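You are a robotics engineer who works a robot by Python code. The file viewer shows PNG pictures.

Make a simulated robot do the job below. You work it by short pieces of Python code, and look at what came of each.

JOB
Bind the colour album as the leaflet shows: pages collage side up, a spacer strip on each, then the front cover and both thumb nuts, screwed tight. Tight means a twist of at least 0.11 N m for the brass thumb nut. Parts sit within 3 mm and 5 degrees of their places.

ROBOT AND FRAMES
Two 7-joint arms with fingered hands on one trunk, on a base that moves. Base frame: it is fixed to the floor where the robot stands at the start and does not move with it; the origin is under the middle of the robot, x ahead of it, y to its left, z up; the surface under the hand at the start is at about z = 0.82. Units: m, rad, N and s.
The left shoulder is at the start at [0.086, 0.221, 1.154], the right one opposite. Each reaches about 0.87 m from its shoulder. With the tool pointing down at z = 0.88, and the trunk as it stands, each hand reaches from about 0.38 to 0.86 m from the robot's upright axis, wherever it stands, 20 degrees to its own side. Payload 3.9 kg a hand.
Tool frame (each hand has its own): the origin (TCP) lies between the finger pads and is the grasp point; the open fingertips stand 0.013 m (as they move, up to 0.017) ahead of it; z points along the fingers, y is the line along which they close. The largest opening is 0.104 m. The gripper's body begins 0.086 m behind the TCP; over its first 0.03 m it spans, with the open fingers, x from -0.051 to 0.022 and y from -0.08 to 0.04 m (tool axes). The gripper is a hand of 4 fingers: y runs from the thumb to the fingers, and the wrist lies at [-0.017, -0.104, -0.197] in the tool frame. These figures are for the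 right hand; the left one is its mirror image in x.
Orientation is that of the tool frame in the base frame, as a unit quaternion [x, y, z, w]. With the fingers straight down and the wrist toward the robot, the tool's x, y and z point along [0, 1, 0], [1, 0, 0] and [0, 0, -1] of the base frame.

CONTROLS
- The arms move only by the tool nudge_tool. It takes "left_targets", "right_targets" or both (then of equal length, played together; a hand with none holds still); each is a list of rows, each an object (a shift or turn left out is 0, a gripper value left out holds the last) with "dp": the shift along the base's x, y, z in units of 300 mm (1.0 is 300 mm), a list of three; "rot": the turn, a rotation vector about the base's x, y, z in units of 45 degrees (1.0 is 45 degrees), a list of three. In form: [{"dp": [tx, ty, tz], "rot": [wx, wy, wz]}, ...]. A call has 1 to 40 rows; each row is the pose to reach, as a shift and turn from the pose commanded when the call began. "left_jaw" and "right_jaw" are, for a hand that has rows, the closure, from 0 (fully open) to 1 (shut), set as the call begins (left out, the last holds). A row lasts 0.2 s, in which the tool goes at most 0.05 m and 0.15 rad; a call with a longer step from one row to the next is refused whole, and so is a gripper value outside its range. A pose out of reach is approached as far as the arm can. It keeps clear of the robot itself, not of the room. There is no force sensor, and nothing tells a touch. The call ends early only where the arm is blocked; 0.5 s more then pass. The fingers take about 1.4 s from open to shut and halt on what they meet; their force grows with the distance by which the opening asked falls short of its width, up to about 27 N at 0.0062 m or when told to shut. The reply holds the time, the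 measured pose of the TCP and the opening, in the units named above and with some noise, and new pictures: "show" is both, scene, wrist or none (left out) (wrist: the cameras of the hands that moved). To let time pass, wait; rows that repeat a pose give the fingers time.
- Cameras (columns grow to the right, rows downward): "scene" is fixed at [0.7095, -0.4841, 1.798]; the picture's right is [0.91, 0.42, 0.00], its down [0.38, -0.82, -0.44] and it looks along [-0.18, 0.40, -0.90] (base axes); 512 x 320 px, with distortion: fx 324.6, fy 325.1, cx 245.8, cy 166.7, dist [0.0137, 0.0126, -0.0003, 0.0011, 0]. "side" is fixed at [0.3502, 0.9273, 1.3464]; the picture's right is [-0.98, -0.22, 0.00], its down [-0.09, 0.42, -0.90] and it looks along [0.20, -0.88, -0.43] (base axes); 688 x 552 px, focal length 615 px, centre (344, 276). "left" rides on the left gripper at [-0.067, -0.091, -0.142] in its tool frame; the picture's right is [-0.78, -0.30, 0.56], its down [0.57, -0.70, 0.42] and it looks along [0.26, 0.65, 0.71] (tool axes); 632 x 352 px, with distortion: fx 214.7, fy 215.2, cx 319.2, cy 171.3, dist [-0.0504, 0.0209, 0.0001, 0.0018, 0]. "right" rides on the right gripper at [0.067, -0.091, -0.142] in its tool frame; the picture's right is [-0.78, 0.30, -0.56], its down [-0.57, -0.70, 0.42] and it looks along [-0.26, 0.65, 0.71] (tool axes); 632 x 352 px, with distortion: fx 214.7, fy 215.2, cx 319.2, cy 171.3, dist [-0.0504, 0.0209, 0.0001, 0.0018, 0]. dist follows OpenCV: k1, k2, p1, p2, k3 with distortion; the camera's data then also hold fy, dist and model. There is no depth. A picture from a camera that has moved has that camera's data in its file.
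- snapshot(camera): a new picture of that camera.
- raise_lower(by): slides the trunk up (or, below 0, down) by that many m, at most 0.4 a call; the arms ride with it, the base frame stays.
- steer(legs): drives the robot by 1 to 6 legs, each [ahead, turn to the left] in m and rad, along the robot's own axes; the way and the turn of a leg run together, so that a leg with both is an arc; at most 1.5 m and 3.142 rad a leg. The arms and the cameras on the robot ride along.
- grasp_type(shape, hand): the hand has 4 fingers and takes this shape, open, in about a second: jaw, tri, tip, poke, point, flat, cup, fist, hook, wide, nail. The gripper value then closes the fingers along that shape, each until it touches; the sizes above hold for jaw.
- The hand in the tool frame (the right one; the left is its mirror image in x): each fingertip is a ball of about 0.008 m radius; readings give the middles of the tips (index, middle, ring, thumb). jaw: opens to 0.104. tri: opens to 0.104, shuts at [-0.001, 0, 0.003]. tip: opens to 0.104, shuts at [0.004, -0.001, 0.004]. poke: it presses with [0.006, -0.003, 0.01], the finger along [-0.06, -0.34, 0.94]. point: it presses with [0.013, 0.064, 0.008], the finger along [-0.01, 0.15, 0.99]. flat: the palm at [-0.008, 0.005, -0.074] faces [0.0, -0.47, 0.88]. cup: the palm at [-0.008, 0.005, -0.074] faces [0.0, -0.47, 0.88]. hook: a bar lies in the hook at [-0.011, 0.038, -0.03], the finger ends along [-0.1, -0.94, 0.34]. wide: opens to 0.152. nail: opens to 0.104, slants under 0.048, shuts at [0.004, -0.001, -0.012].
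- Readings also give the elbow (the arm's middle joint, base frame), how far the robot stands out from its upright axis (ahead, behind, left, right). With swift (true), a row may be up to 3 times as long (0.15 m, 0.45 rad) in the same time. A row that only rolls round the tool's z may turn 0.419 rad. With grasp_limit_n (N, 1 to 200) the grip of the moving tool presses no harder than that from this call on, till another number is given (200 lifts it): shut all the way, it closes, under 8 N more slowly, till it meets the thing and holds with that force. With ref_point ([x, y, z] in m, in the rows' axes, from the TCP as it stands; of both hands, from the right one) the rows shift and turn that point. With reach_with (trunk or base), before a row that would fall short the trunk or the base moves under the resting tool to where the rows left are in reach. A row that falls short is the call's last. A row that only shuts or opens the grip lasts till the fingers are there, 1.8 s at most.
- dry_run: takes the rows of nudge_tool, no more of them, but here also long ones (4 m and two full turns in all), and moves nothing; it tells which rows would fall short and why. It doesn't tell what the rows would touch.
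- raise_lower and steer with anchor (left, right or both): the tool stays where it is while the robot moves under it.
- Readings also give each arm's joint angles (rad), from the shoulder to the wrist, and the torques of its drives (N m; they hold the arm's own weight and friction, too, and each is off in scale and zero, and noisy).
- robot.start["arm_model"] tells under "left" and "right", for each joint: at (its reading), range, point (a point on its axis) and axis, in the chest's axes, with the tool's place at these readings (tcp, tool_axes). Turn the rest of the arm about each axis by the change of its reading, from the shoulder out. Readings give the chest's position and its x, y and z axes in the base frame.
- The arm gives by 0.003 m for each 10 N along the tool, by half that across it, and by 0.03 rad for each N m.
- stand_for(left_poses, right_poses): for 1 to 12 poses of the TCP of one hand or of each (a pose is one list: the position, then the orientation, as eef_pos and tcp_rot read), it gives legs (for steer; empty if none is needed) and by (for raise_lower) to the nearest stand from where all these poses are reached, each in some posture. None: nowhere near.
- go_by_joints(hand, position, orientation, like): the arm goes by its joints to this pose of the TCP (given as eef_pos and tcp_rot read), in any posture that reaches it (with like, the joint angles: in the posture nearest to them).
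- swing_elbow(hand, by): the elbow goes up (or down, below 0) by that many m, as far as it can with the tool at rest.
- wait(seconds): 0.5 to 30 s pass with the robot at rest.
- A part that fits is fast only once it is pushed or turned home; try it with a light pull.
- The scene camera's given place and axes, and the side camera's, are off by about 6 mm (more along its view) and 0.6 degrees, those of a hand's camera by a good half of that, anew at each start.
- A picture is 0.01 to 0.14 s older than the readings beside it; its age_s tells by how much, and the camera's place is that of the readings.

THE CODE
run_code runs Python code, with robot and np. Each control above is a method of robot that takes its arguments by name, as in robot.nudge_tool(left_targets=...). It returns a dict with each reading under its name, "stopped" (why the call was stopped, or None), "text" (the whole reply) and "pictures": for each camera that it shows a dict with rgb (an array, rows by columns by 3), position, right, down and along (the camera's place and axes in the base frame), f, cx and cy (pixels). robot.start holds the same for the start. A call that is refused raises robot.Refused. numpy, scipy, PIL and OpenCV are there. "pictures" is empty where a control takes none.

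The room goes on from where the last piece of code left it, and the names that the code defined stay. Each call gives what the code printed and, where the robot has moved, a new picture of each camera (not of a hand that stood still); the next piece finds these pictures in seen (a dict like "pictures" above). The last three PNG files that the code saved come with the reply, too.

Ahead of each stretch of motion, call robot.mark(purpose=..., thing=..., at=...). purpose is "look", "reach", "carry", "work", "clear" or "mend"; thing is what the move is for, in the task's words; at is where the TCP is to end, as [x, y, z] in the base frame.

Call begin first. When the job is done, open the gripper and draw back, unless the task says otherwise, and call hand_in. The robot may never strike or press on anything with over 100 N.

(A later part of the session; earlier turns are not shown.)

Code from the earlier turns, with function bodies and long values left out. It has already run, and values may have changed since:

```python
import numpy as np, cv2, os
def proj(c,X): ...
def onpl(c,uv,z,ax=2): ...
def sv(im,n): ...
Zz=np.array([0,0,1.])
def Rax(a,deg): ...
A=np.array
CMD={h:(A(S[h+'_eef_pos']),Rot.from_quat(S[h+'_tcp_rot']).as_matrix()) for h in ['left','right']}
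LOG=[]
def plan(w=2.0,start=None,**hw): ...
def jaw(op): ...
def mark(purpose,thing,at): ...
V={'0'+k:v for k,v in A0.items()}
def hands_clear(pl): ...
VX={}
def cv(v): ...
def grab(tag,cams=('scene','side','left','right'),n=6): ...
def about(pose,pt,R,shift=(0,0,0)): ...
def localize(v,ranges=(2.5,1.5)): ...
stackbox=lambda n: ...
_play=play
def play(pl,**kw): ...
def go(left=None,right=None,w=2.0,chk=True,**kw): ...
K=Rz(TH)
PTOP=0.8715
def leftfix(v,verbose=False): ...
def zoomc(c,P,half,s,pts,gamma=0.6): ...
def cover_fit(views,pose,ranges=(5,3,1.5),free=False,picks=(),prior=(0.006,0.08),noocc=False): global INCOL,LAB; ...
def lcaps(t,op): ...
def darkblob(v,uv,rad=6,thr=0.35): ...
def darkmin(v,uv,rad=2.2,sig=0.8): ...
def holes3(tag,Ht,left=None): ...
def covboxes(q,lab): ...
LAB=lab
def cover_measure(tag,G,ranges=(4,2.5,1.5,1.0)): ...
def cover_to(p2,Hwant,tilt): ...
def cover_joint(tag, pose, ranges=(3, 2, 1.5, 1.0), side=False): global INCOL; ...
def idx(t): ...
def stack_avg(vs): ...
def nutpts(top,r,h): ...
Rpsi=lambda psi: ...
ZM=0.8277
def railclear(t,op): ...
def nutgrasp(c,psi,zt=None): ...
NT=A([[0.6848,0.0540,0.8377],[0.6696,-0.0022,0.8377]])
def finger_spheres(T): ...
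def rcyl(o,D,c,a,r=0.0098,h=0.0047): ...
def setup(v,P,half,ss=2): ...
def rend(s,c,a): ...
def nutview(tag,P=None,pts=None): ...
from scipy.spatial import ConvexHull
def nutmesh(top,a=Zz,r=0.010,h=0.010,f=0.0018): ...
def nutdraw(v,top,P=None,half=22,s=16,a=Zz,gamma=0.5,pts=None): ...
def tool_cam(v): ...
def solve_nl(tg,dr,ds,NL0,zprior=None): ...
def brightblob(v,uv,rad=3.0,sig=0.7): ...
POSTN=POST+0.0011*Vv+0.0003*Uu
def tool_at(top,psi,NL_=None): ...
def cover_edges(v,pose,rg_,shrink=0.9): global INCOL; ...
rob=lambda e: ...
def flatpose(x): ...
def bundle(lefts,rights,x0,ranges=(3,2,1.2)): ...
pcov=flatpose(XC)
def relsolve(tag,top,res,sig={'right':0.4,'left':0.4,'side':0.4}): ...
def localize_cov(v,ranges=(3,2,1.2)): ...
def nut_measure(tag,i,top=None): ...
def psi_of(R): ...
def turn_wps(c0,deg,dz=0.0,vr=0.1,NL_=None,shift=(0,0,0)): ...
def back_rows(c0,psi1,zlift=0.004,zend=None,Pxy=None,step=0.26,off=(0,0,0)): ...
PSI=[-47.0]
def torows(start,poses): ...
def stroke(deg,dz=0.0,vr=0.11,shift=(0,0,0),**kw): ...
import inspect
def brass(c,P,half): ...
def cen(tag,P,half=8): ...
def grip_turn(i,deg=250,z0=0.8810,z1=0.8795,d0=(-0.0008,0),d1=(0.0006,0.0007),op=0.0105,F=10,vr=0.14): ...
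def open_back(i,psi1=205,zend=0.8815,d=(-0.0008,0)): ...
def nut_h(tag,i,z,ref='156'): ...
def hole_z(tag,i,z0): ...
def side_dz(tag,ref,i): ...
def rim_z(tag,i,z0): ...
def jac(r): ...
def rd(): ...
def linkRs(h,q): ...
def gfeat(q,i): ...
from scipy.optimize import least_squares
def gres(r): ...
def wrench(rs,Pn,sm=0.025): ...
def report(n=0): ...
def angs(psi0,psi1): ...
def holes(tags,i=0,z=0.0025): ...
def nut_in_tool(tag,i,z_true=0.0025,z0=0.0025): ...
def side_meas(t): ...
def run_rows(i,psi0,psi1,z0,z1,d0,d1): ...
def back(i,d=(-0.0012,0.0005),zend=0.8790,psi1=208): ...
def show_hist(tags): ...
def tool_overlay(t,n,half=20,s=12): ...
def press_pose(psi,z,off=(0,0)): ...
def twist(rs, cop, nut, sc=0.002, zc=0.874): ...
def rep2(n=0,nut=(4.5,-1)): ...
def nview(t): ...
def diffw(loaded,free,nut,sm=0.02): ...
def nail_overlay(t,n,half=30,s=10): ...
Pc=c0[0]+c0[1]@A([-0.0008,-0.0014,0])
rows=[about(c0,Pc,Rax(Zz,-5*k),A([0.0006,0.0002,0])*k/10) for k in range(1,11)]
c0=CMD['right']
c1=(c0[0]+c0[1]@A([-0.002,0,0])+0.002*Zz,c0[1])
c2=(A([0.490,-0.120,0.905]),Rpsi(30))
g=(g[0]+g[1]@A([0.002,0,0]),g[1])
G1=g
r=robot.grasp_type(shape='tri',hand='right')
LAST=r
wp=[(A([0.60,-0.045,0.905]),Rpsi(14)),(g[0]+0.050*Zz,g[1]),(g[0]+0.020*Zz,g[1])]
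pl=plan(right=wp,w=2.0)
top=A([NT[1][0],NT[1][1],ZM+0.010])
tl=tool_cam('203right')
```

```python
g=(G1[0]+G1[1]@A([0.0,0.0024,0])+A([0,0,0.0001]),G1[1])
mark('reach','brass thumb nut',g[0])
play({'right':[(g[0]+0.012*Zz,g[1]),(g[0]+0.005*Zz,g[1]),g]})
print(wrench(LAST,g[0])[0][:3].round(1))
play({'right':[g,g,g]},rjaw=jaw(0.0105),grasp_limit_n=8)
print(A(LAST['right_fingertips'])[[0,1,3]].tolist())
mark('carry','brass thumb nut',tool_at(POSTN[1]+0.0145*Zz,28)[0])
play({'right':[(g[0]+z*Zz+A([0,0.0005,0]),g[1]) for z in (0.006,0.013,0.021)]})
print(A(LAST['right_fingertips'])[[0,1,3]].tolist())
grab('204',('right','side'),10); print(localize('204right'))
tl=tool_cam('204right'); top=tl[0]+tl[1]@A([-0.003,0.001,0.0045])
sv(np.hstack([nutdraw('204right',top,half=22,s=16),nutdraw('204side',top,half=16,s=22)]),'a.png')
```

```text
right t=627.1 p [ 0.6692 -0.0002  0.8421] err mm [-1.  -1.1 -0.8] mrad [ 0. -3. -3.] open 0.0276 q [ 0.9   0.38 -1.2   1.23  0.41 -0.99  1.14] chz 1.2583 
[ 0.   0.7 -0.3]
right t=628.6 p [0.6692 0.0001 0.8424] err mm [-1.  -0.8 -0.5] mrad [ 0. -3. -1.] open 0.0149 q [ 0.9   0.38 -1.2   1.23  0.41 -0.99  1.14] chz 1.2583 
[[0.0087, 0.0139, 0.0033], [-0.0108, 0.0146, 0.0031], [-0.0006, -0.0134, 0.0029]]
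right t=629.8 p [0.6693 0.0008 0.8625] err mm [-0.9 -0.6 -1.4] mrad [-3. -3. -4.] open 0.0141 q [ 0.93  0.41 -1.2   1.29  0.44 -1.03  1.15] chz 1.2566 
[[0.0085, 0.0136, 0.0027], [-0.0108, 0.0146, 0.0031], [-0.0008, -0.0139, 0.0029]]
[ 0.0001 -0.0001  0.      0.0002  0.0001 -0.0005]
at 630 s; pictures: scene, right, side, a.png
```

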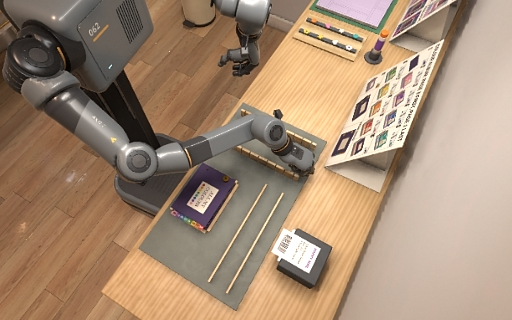

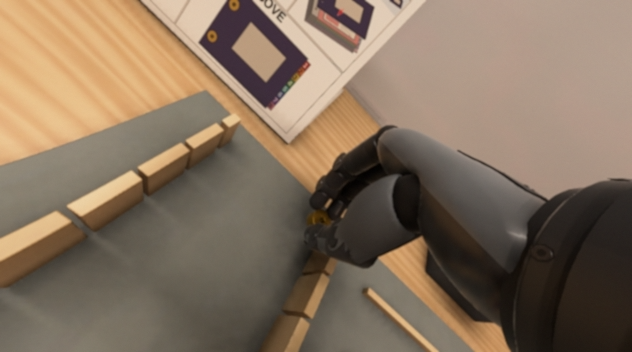

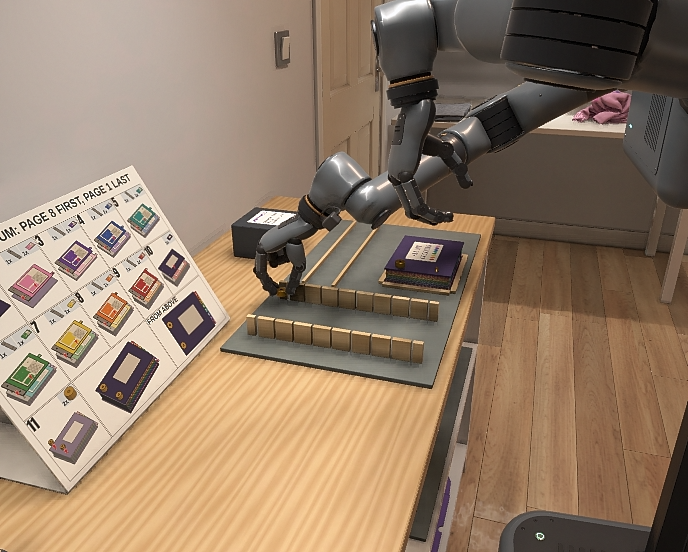

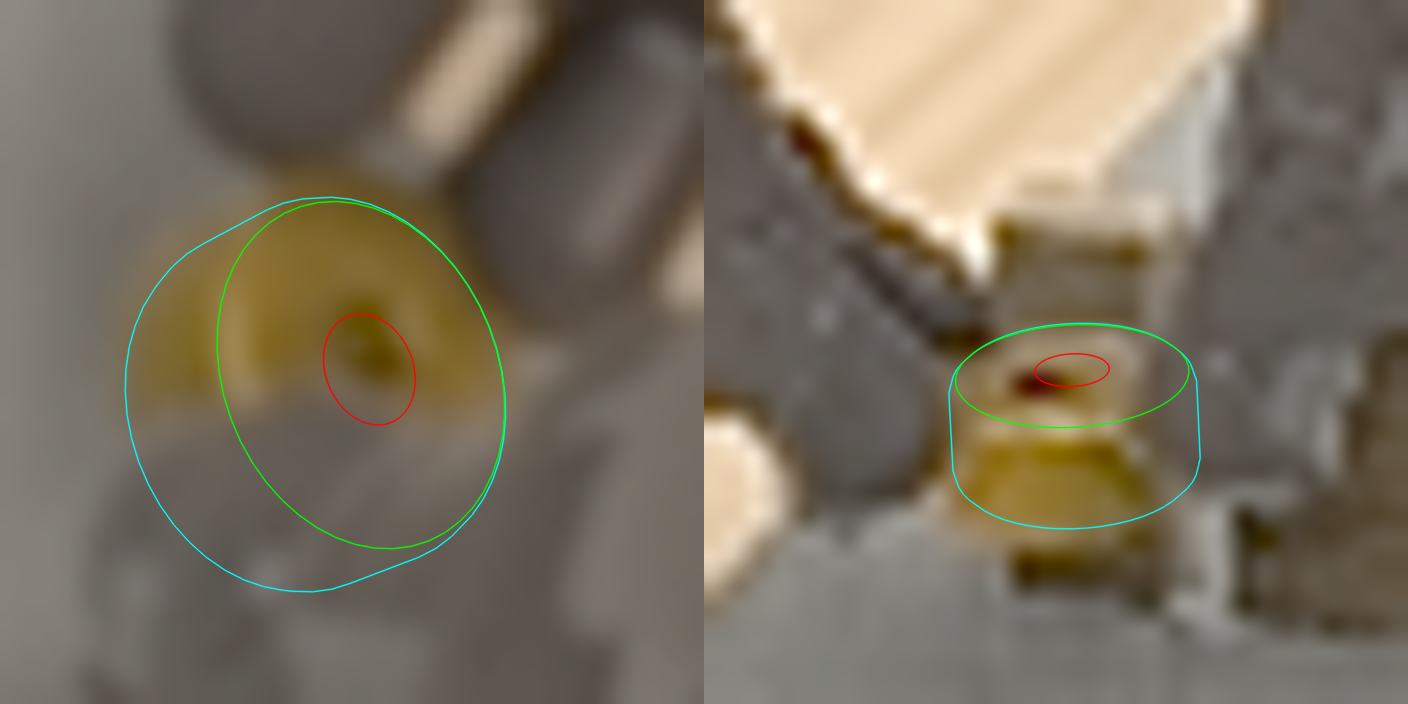

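```python
NL=A([-0.0024,0.0022,0.0045])
grab('205',('left','side','scene'),16); print(leftfix('205left')); VX['205side']=VX.get('137side',np.zeros(6))
old=[k for k in V if k.endswith('left') and k[:3].isdigit() and 130<=int(k[:3])<=153]; print(old,[k in VX for k in old])
ax=np.r_[[POSTN[1]-d*Zz for d in (0,0.004,0.0081)]]
ol=[k for k in old if k in VX and np.linalg.norm(V[k]['tool'][0]-V['205left']['tool'][0])<0.004][-1]
print(ol)
sv(np.vstack([np.hstack([zoomc(cv(ol),POSTN[1]-0.004*Zz,12,24,ax,0.55),zoomc(cv('205left'),POSTN[1]-0.004*Zz,12,24,ax,0.55),nutdraw('205left',POSTN[0]+0.0025*Zz,half=18,s=16)]),
 np.hstack([zoomc(cv('137side'),POSTN[1]-0.004*Zz,9,32,ax,0.55),zoomc(cv('205side'),POSTN[1]-0.004*Zz,9,32,ax,0.55),nutdraw('205side',POSTN[0]+0.0025*Zz,half=9,s=32)])]),'a.png')
```

```text
205left [[0.36000001430511475, -0.17000000178813934], None, [0.30000001192092896, -0.11999999731779099], None] post px [[558.0, 47.0], [543.1, 110.3]]
None
['130left', '131left', '132left', '133left', '134left', '135left', '136left', '146left', '147left', '148left', '149left', '150left', '151left', '152left', '153left'] [True, True, True, True, True, True, True, True, True, True, True, True, True, True, True]
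153left
at 630 s; pictures: a.png
```

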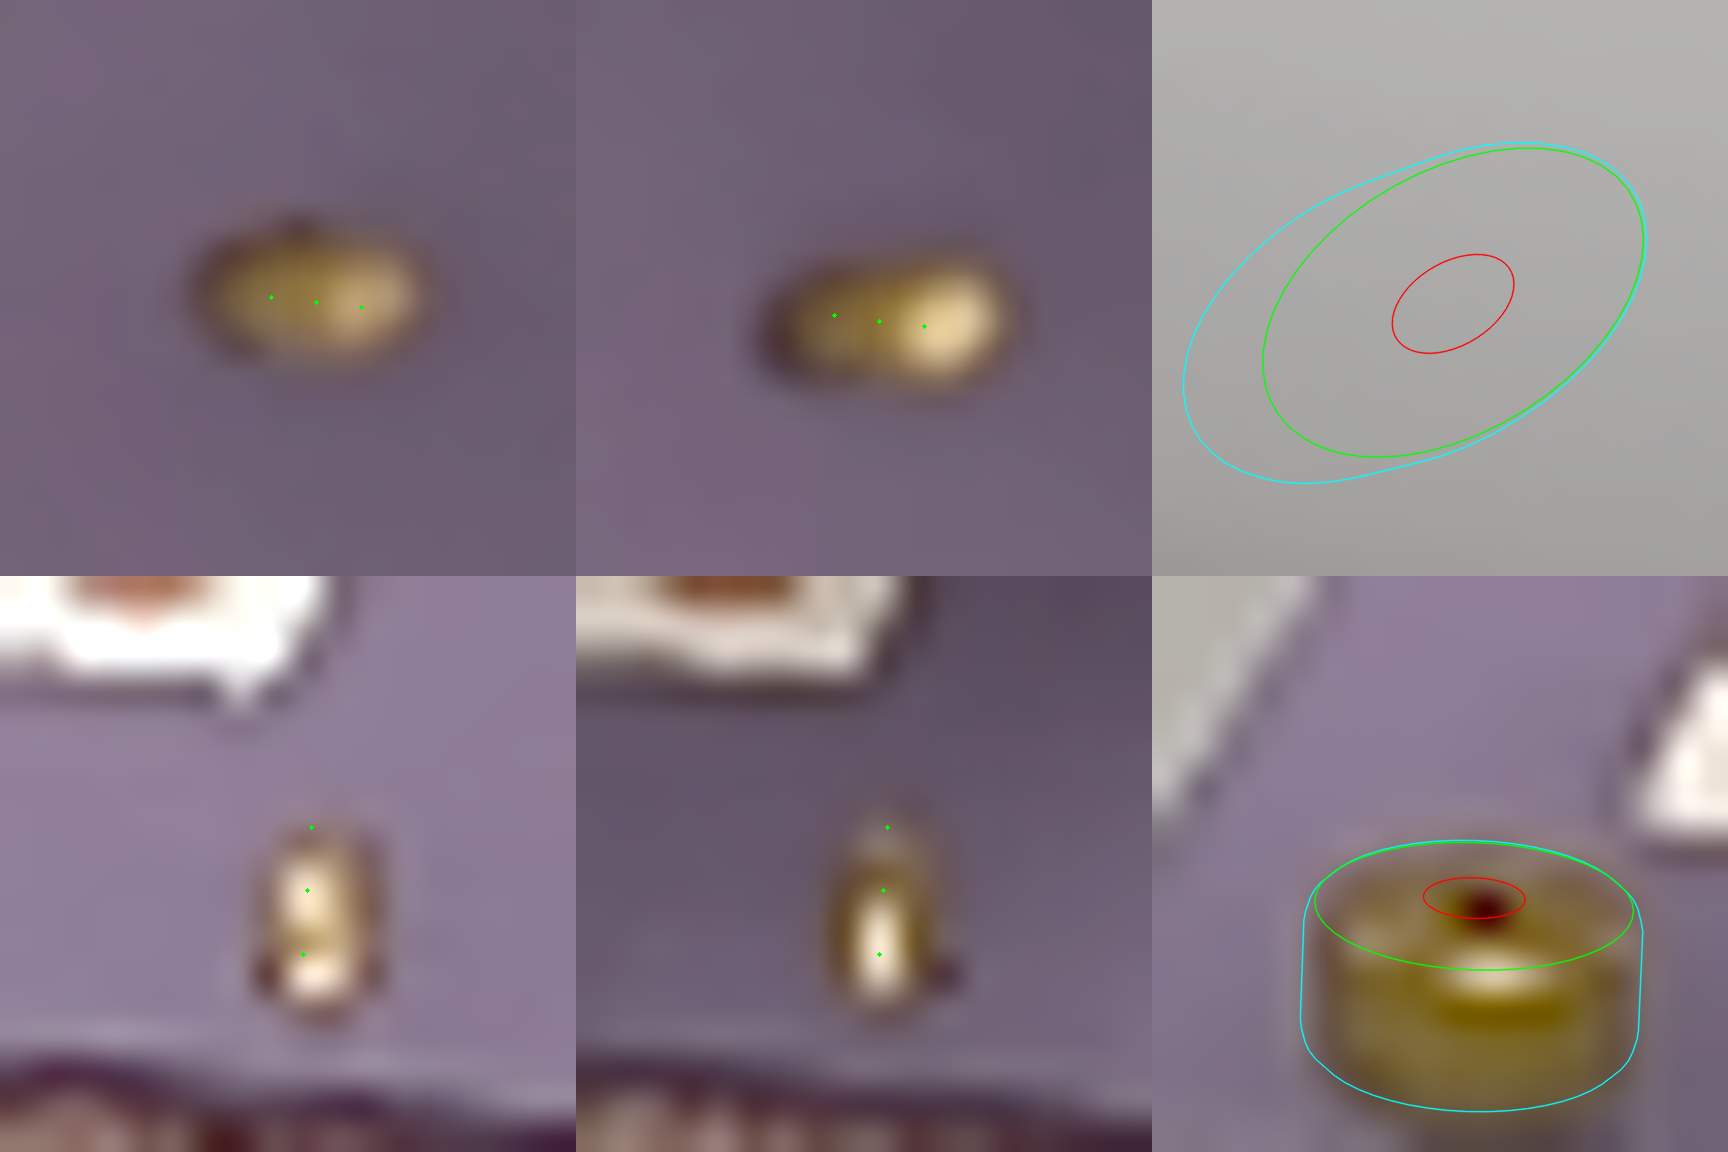

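```python
POSTN1_old=POSTN[1].copy(); PT1=POSTN[1]+A([0.0003,-0.0006,0])
h=tool_at(PT1+0.0150*Zz,28); c=CMD['right']
wp=[(c[0]+A([-0.004,0.002,0.035]),c[1]),(A([0.56,-0.055,0.912]),Rpsi(16)),(h[0]+A([0.012,0.004,0.018]),h[1]),h]
pl=plan(right=wp,w=2.0); print(len(pl['right']),[railclear(t,0.012)[0] for t in pl['right'][:8]],[round(t[0][2],3) for t in pl['right']],hands_clear(pl).min())
mark('carry','brass thumb nut',h[0])
go(right=wp); PSI[0]=28
top=nut_measure('206',1)
```

```text
10 [8.9, 21.4, 33.3, 38.1, 47.8, 60.9, 76.4, 91.4] [np.float64(0.875), np.float64(0.892), np.float64(0.904), np.float64(0.908), np.float64(0.911), np.float64(0.911), np.float64(0.91), np.float64(0.906), np.float64(0.898), np.float64(0.891)] 0.101
right t=632.3 p [ 0.4059 -0.1257  0.8895] err mm [-0.7 -1.  -1.5] mrad [ 1. -3. -0.] open 0.0103 q [ 0.35  1.27 -1.14  2.42  0.2  -0.91  1.05] chz 1.256 
(89, 0.05, [0.9, -1.6, 0.4, 1.9, 2.1, -1.6])
nut by camera [ 1.48 -0.53 14.74] by readings [-0.25 -1.63 13.51] [[0.0082, 0.0137, 0.0051], [-0.0109, 0.0139, 0.0036], [-0.0008, -0.0139, 0.0029]] [9.89, 5.49, 4.35, 5.06, -1.11, 0.34, -0.05]
at 632 s; pictures: scene, right, side, a.png
```

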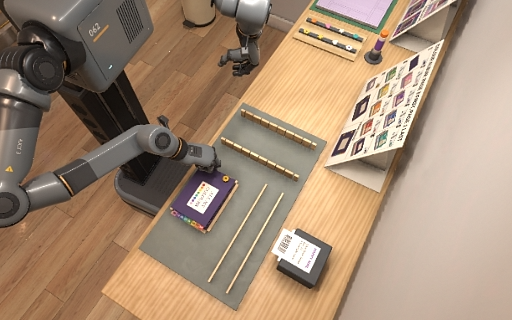

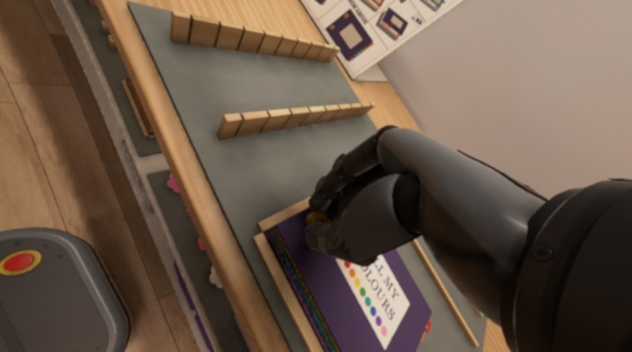

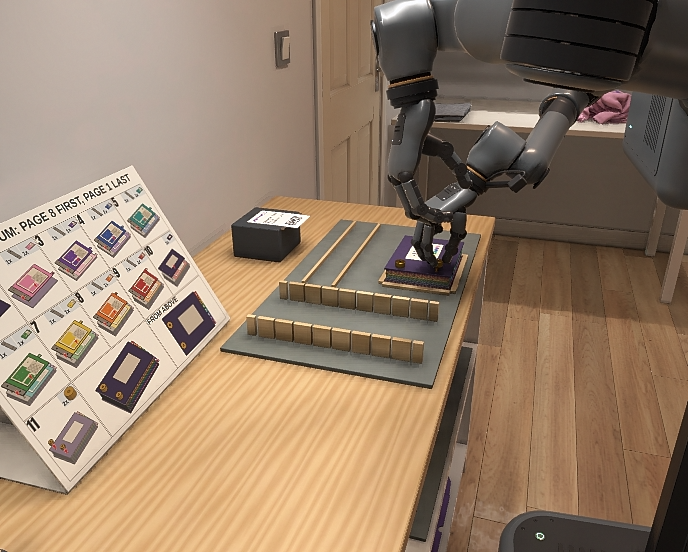

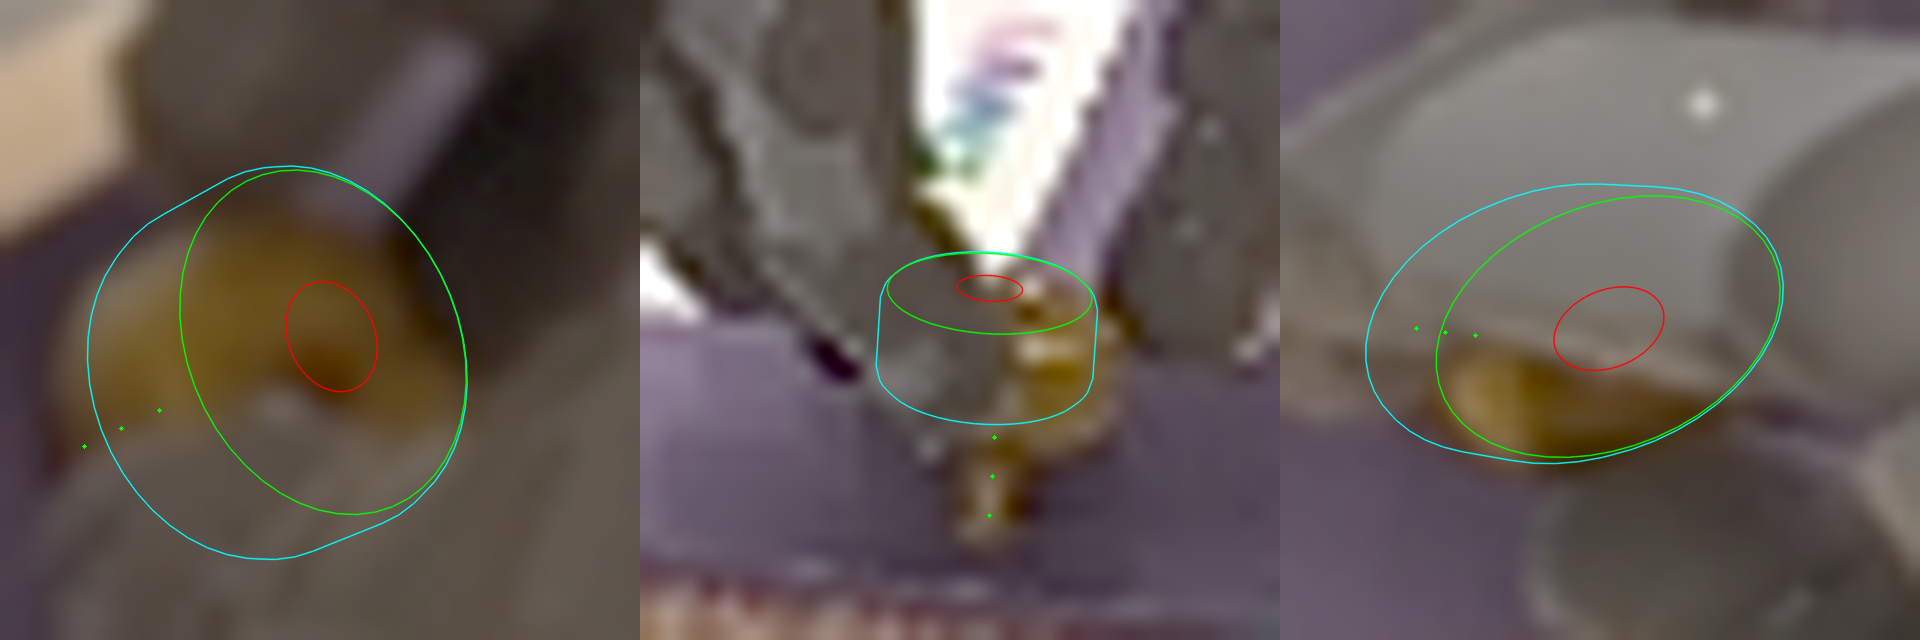

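```python
top1=relsolve('206',top,{'right':(-1.2,2.2),'side':(1.15,0.75),'left':(-0.8,0.8)})
print(((top1-PT1)@K*1e3).round(2)); tl=tool_cam('206right'); print('in tool',(tl[1].T@(top1-tl[0])*1e3).round(1))
ax=np.r_[[POSTN[1]-d*Zz for d in (0,0.004,0.008)]]
a=np.hstack([nutdraw('206right',top1,P=top,half=20,s=16,pts=ax,gamma=0.42),nutdraw('206side',top1,P=top-0.006*Zz,half=16,s=20,pts=ax),nutdraw('206left',top1,P=top,half=20,s=16,pts=ax,gamma=0.42)])
b=np.hstack([zoomc(cv('206right'),top,20,16,None,0.42),zoomc(cv('206side'),top-0.006*Zz,16,20,None,0.5),zoomc(cv('206left'),top,20,16,None,0.42)])
sv(np.vstack([a,b]),'a.png')
```

```text
corr [-1.25 -0.77 -1.71] [-1.2 -0.6 -1.2  0.   1.3  0.3 -0.3 -0.2 -0.4]
[-0.12 -0.73 13.03]
in tool [-2.4  0.7  6.2]
at 632 s; pictures: a.png
```

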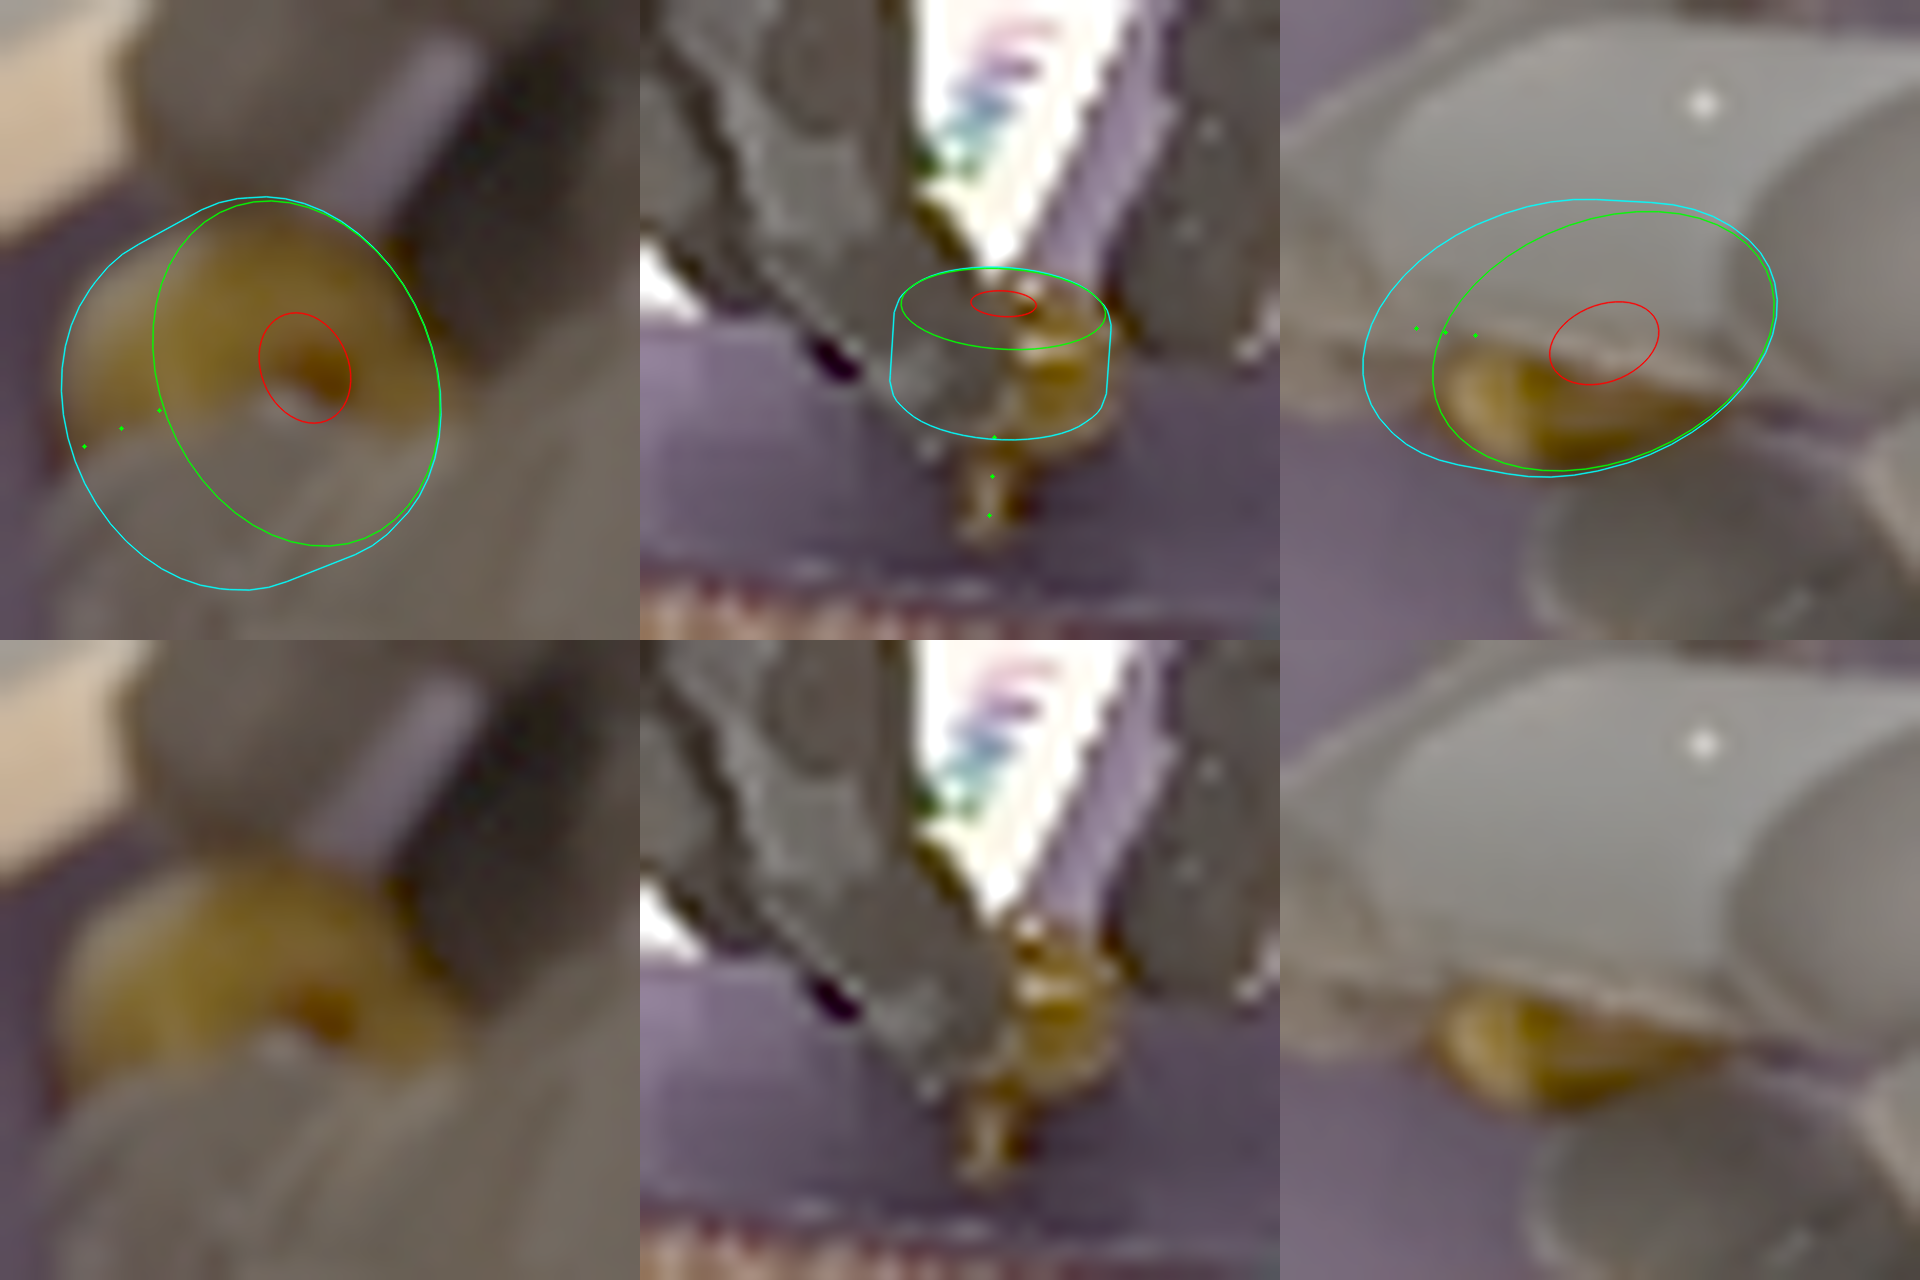

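```python
def croppx(v,P,half,s,q,off=0):
    u=proj(cv(v),P)[0]; x0,y0=int(u[0]-half),int(u[1]-half); return A([x0+(q[0]-off)/s-0.5,y0+q[1]/s-0.5])
rp=lambda q:croppx('206right',top,20,16,q); sp=lambda q:croppx('206side',top-0.006*Zz,16,20,q,640)-A([-0.1,1.0]); lp=lambda q:croppx('206left',top,20,16,q,1280)-A([1.0,-0.1])
def sil(c,top,a,q):
    M,_,_=nutmesh(top,a); U_=proj(c,M); eq=ConvexHull(U_).equations; return (eq[:,:2]@q+eq[:,2]).max()
def rimd(c,top,a,q):
    _,_,Rr=nutmesh(top,a); U_=proj(c,Rr); eq=ConvexHull(U_).equations; return (eq[:,:2]@q+eq[:,2]).max()
cr,cs,cl=cv('206right'),cv('206side'),cv('206left')
def ff(x,w=1):
    t=top+x[:3]; a=A([x[3],x[4],1.]); a/=np.linalg.norm(a); d=x[5:7]
    r=list((proj(cr,t)[0]-rp((320,372))+d)/0.6)
    r+=[(sil(cr,t,a,rp(q)-d)-0.4)/0.5 for q in ((58,390),(75,320),(130,255),(200,222),(468,400),(440,345))]
    r+=[(sil(cs,t,a,sp(q)))/0.35 for q in ((1120,385),(1108,425),(1060,460),(1025,465),(1105,315))]
    r+=[(proj(cs,t)[0][1]-sp((1025,305))[1])/0.4]
    r+=[(sil(cl,t,a,lp(q))-0.4)/0.6 for q in ((1438,400),(1470,448),(1560,472),(1640,455))]
    r+=[rimd(cl,t,a,lp((1525,400)))/1.0]
    return np.r_[r,x[3:5]/0.2,d/1.0,x[:3]/0.005]
s=least_squares(ff,np.zeros(7),x_scale=[0.001]*3+[0.05]*2+[1,1]); x=s.x; top2=top+x[:3]; a2=A([x[3],x[4],1.]); a2/=np.linalg.norm(a2)
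print('top',((top2-POSTN[1])@K*1e3).round(2),'bottom',((top2-0.010*a2-POSTN[1])@K*1e3).round(2),'tilt',np.degrees(x[3:5]).round(1),x[5:].round(2),s.fun.round(1))
print(np.sqrt(np.diag(np.linalg.inv(s.jac.T@s.jac))).round(4))
a=np.hstack([nutdraw('206right',top2,P=top,half=20,s=16,pts=ax,gamma=0.42,a=a2),nutdraw('206side',top2,P=top-0.006*Zz,half=16,s=20,pts=ax,a=a2),nutdraw('206left',top2,P=top,half=20,s=16,pts=ax,gamma=0.42,a=a2)])
sv(a,'a.png')
```

```text
top [ 0.45 -3.91 12.26] bottom [ 0.22 -4.52  2.28] tilt [1.6 3.3] [-0.56 -2.32] [-0.6  0.4  0.9  0.8  0.9 -0.4  1.5 -0.3  1.5  0.9  1.4  1.2  0.3  1.9 -1.2  0.1  0.1 -1.8 -1.8  0.1  0.3 -0.6 -2.3 -0.3 -0.7 -0.5]
[0.0005 0.0006 0.0005 0.0701 0.0598 0.3781 0.6757]
at 632 s; pictures: a.png
```

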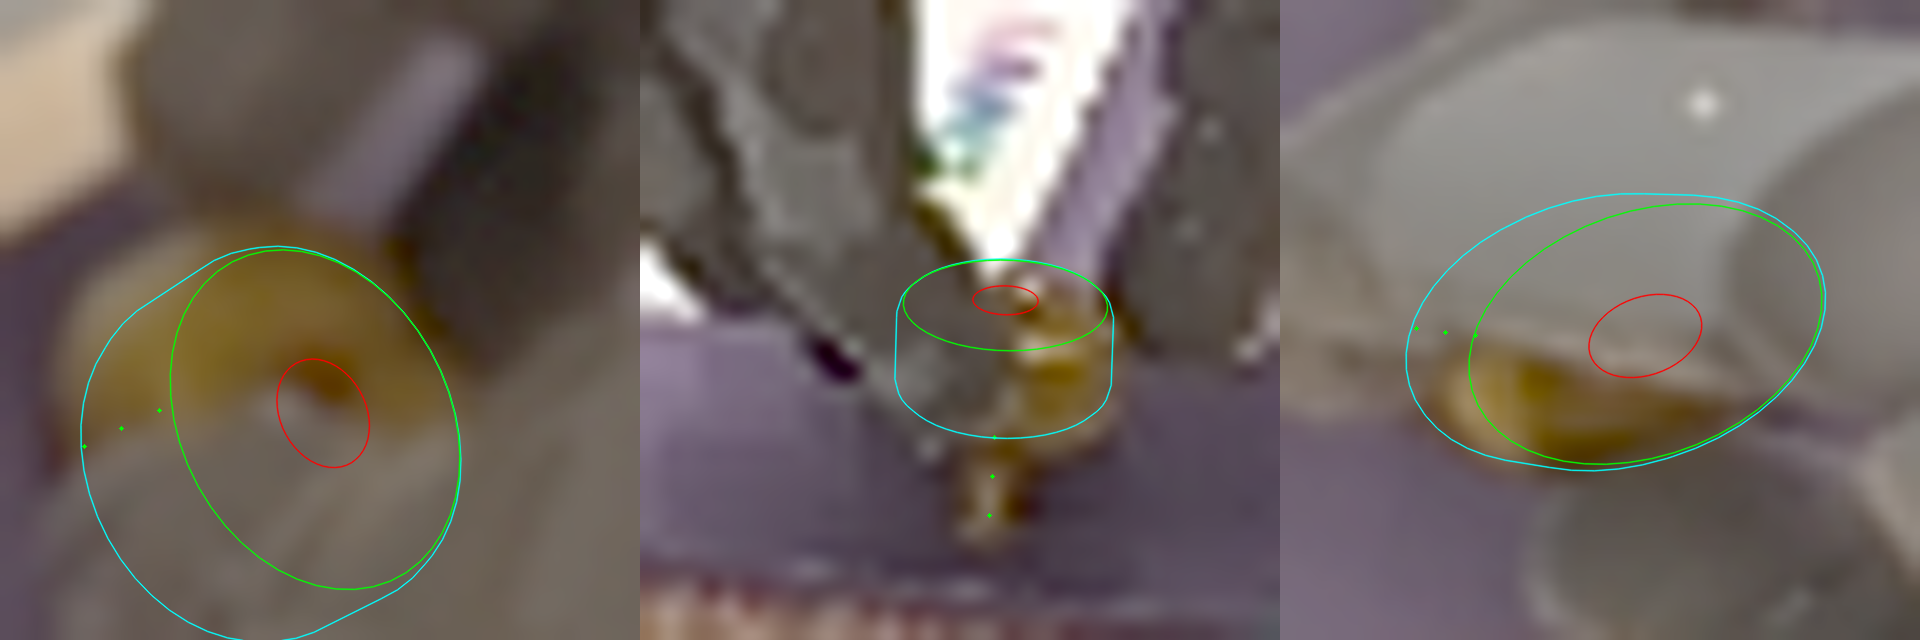

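```python
leftfix('206left'); cl=cv('206left')
def ff(x):
    t=top+x[:3]; a=A([x[3],x[4],1.]); a/=np.linalg.norm(a); d=x[5:7]
    r=list((proj(cr,t)[0]-rp((320,372))+d)/0.6)
    r+=[(sil(cr,t,a,rp(q)-d)-0.8)/0.5 for q in ((58,390),(75,320),(130,255),(200,222),(468,400),(440,345))]
    r+=[(sil(cs,t,a,sp(q))-0.1)/0.35 for q in ((1120,385),(1108,425),(1060,460),(1025,465),(1105,315))]
    r+=[(proj(cs,t)[0][1]-sp((1025,305))[1])/0.4]
    r+=[(sil(cl,t,a,lp(q))-0.4)/0.8 for q in ((1420,400),(1455,452),(1560,474),(1640,455))]
    r+=[rimd(cl,t,a,lp((1485,400)))/1.0]
    return np.r_[r,x[3:5]/0.12,d/1.2,x[:3]/0.005]
s=least_squares(ff,np.zeros(7),x_scale=[0.001]*3+[0.05]*2+[1,1]); x=s.x; top2=top+x[:3]; a2=A([x[3],x[4],1.]); a2/=np.linalg.norm(a2)
print('top',((top2-POSTN[1])@K*1e3).round(2),'bottom',((top2-0.010*a2-POSTN[1])@K*1e3).round(2),'tilt',np.degrees(x[3:5]).round(1),x[5:].round(2),s.fun.round(1))
im=V['206left']['rgb'][60:170,490:632].astype(np.float32)/255; im0=V['205left']['rgb'][60:170,490:632].astype(np.float32)/255
f=lambda im:cv2.resize((np.clip(im*1.5,0,1)**0.5*255).astype(np.uint8),None,fx=7,fy=7,interpolation=cv2.INTER_CUBIC)
sv(np.hstack([f(im0),f(im)]),'a.png')
print(proj(cv('205left'),POSTN[1]),proj(cl,POSTN[1]),[(proj(cl,top+0.001*K[:,k])-proj(cl,top))[0].round(2) for k in range(3)])
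```

```text
top [ 0.38 -3.07 12.55] bottom [-0.21 -3.7   2.58] tilt [3.7 3.3] [-0.06 -1.25] [-0.4  0.6  0.2  0.3  0.6 -0.8  0.8 -0.7  0.9  0.4  1.1  0.8 -0.2  1.9 -0.7  0.1 -0.2 -1.5 -0.3  0.5  0.5 -0.1 -1.  -0.3 -0.5 -0.4]
[[541.9967 110.0917]] [[541.7163 110.4505]] [array([ 0.2 , -0.87]), array([-1.13,  0.08]), array([0.54, 0.06])]
at 632 s; pictures: a.png
```

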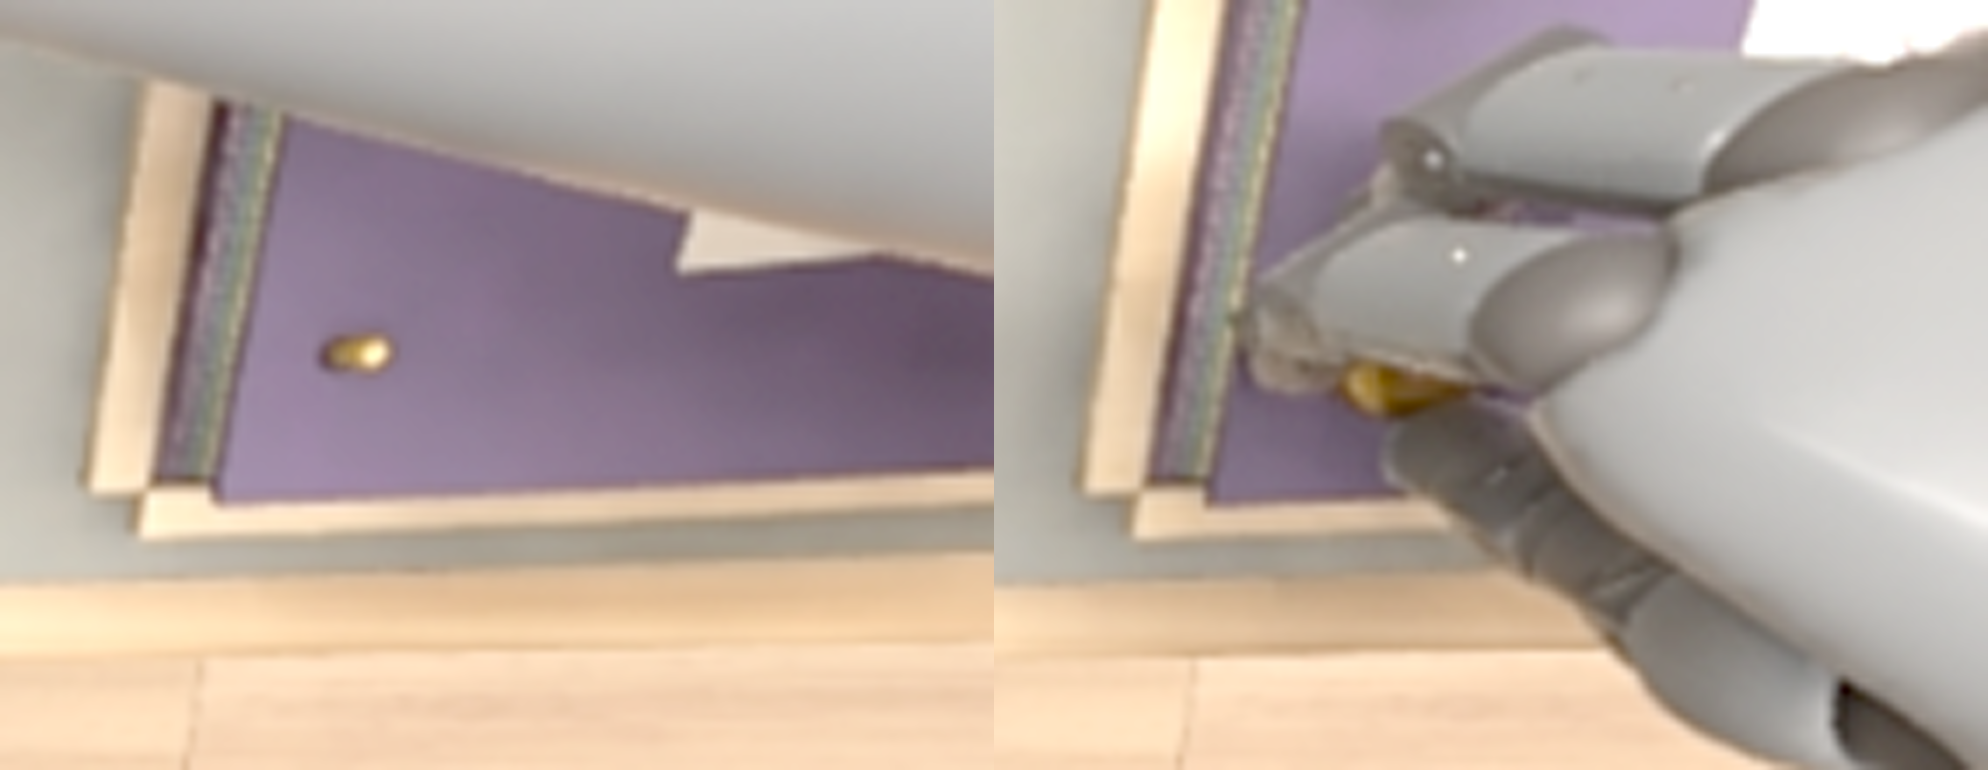

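```python
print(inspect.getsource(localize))
VX['206right']=np.zeros(6); V['206right']['occ']={'stack':stackbox(9)}; print(localize('206right'))
cr=cv('206right'); tl=tool_cam('206right'); q=rp_q=None
u=proj(cv('206right'),tl[0]+tl[1]@A([-0.0024,0.0022,0.0045]))[0]; print(u)
px=u+A([(322-331)/16,(372-336)/16])
for z in (0.0120,0.0126,0.0132):
    P=onpl(cr,px,PTOP+z); P=np.ravel(P); print(z,((P-PT1)@K*1e3).round(2),(tl[1].T@(P-tl[0])*1e3).round(1))
im=V['206right']['rgb'][150:330,220:400].astype(np.float32)/255
im=cv2.resize((np.clip(im*1.5,0,1)**0.55*255).astype(np.uint8),None,fx=6,fy=6,interpolation=cv2.INTER_CUBIC).copy()
Bc=covboxes(pcov,LAB); print(type(Bc),[k for k in Bc] if isinstance(Bc,dict) else len(Bc))
sv(im,'a.png')
```

```text
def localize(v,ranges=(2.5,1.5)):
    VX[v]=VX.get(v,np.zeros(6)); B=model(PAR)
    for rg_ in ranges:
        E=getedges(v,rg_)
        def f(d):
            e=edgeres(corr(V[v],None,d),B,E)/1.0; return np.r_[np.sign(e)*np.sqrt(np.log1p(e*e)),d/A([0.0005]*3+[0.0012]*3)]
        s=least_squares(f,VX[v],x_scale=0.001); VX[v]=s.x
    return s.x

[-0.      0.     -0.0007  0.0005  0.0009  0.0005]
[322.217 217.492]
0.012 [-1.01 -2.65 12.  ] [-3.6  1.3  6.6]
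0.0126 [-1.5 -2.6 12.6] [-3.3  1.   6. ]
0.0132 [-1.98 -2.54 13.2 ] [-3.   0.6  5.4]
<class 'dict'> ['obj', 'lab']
at 632 s; pictures: a.png
```

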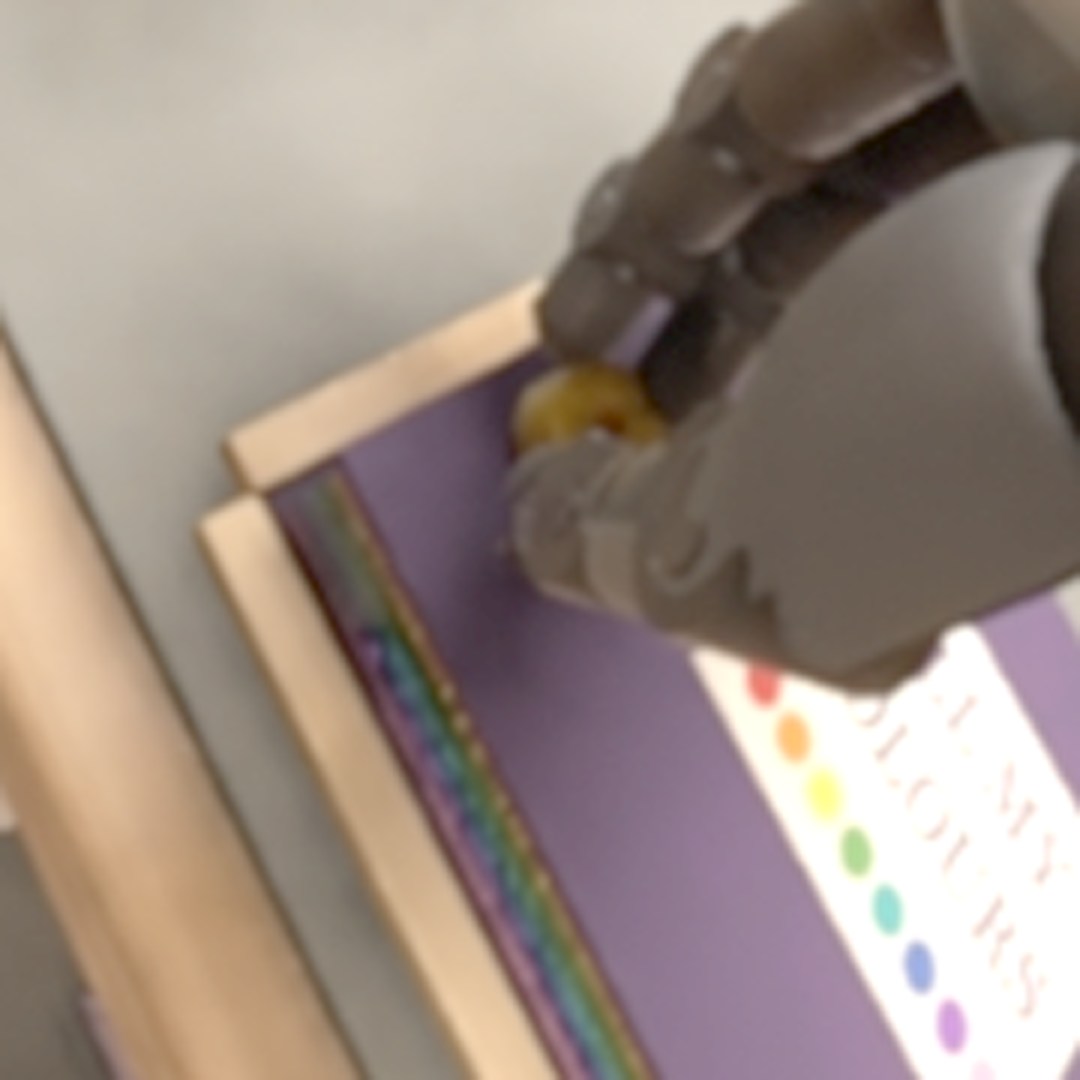

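```python
NL=A([-0.0035,0.0012,0.0062])
c=CMD['right']; c1=(c[0]+K@A([0.0007,0.0030,0.0003]),c[1])
mark('carry','brass thumb nut',c1[0]); play({'right':[c1]})
def nut_meas2(tag,half=20):
    grab(tag,('right','side','left'),10); leftfix(tag+'left'); VX[tag+'side']=VX.get('137side',np.zeros(6))
    VX[tag+'right']=np.zeros(6); V[tag+'right']['occ']={'stack':stackbox(9)}; localize(tag+'right')
    tl=tool_cam(tag+'right'); t0=tl[0]+tl[1]@NL; print('nut by camera',((t0-PT1)@K*1e3).round(2),A(LAST['right_fingertips'])[[0,1,3]].tolist(),'F',wrench(LAST,t0)[0][:3].round(1))
    ax=np.r_[[PT1-d*Zz for d in (0,0.004,0.008)]]
    sv(np.vstack([np.hstack([nutdraw(tag+'right',t0,half=20,s=16,pts=ax,gamma=0.42),nutdraw(tag+'side',t0,P=t0-0.006*Zz,half=16,s=20,pts=ax),nutdraw(tag+'left',t0,half=20,s=16,pts=ax,gamma=0.42)]),
       np.hstack([zoomc(cv(tag+'right'),t0,20,16,None,0.42),zoomc(cv(tag+'side'),t0-0.006*Zz,16,20,None,0.5),zoomc(cv(tag+'left'),t0,20,16,None,0.42)])]),'a.png')
    return t0
top=nut_meas2('207')
```

```text
right t=633.0 p [ 0.4058 -0.1222  0.8894] err mm [-1.8 -0.4 -1.9] mrad [-1. -2. -2.] open 0.0142 q [ 0.36  1.25 -1.14  2.41  0.21 -0.92  1.05] chz 1.256 
nut by camera [-2.11  1.13 12.01] [[0.0072, 0.0136, 0.0031], [-0.0109, 0.0139, 0.0036], [-0.0008, -0.0139, 0.0029]] F [0.1 0.2 0.7]
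at 633 s; pictures: scene, right, side, a.png
```

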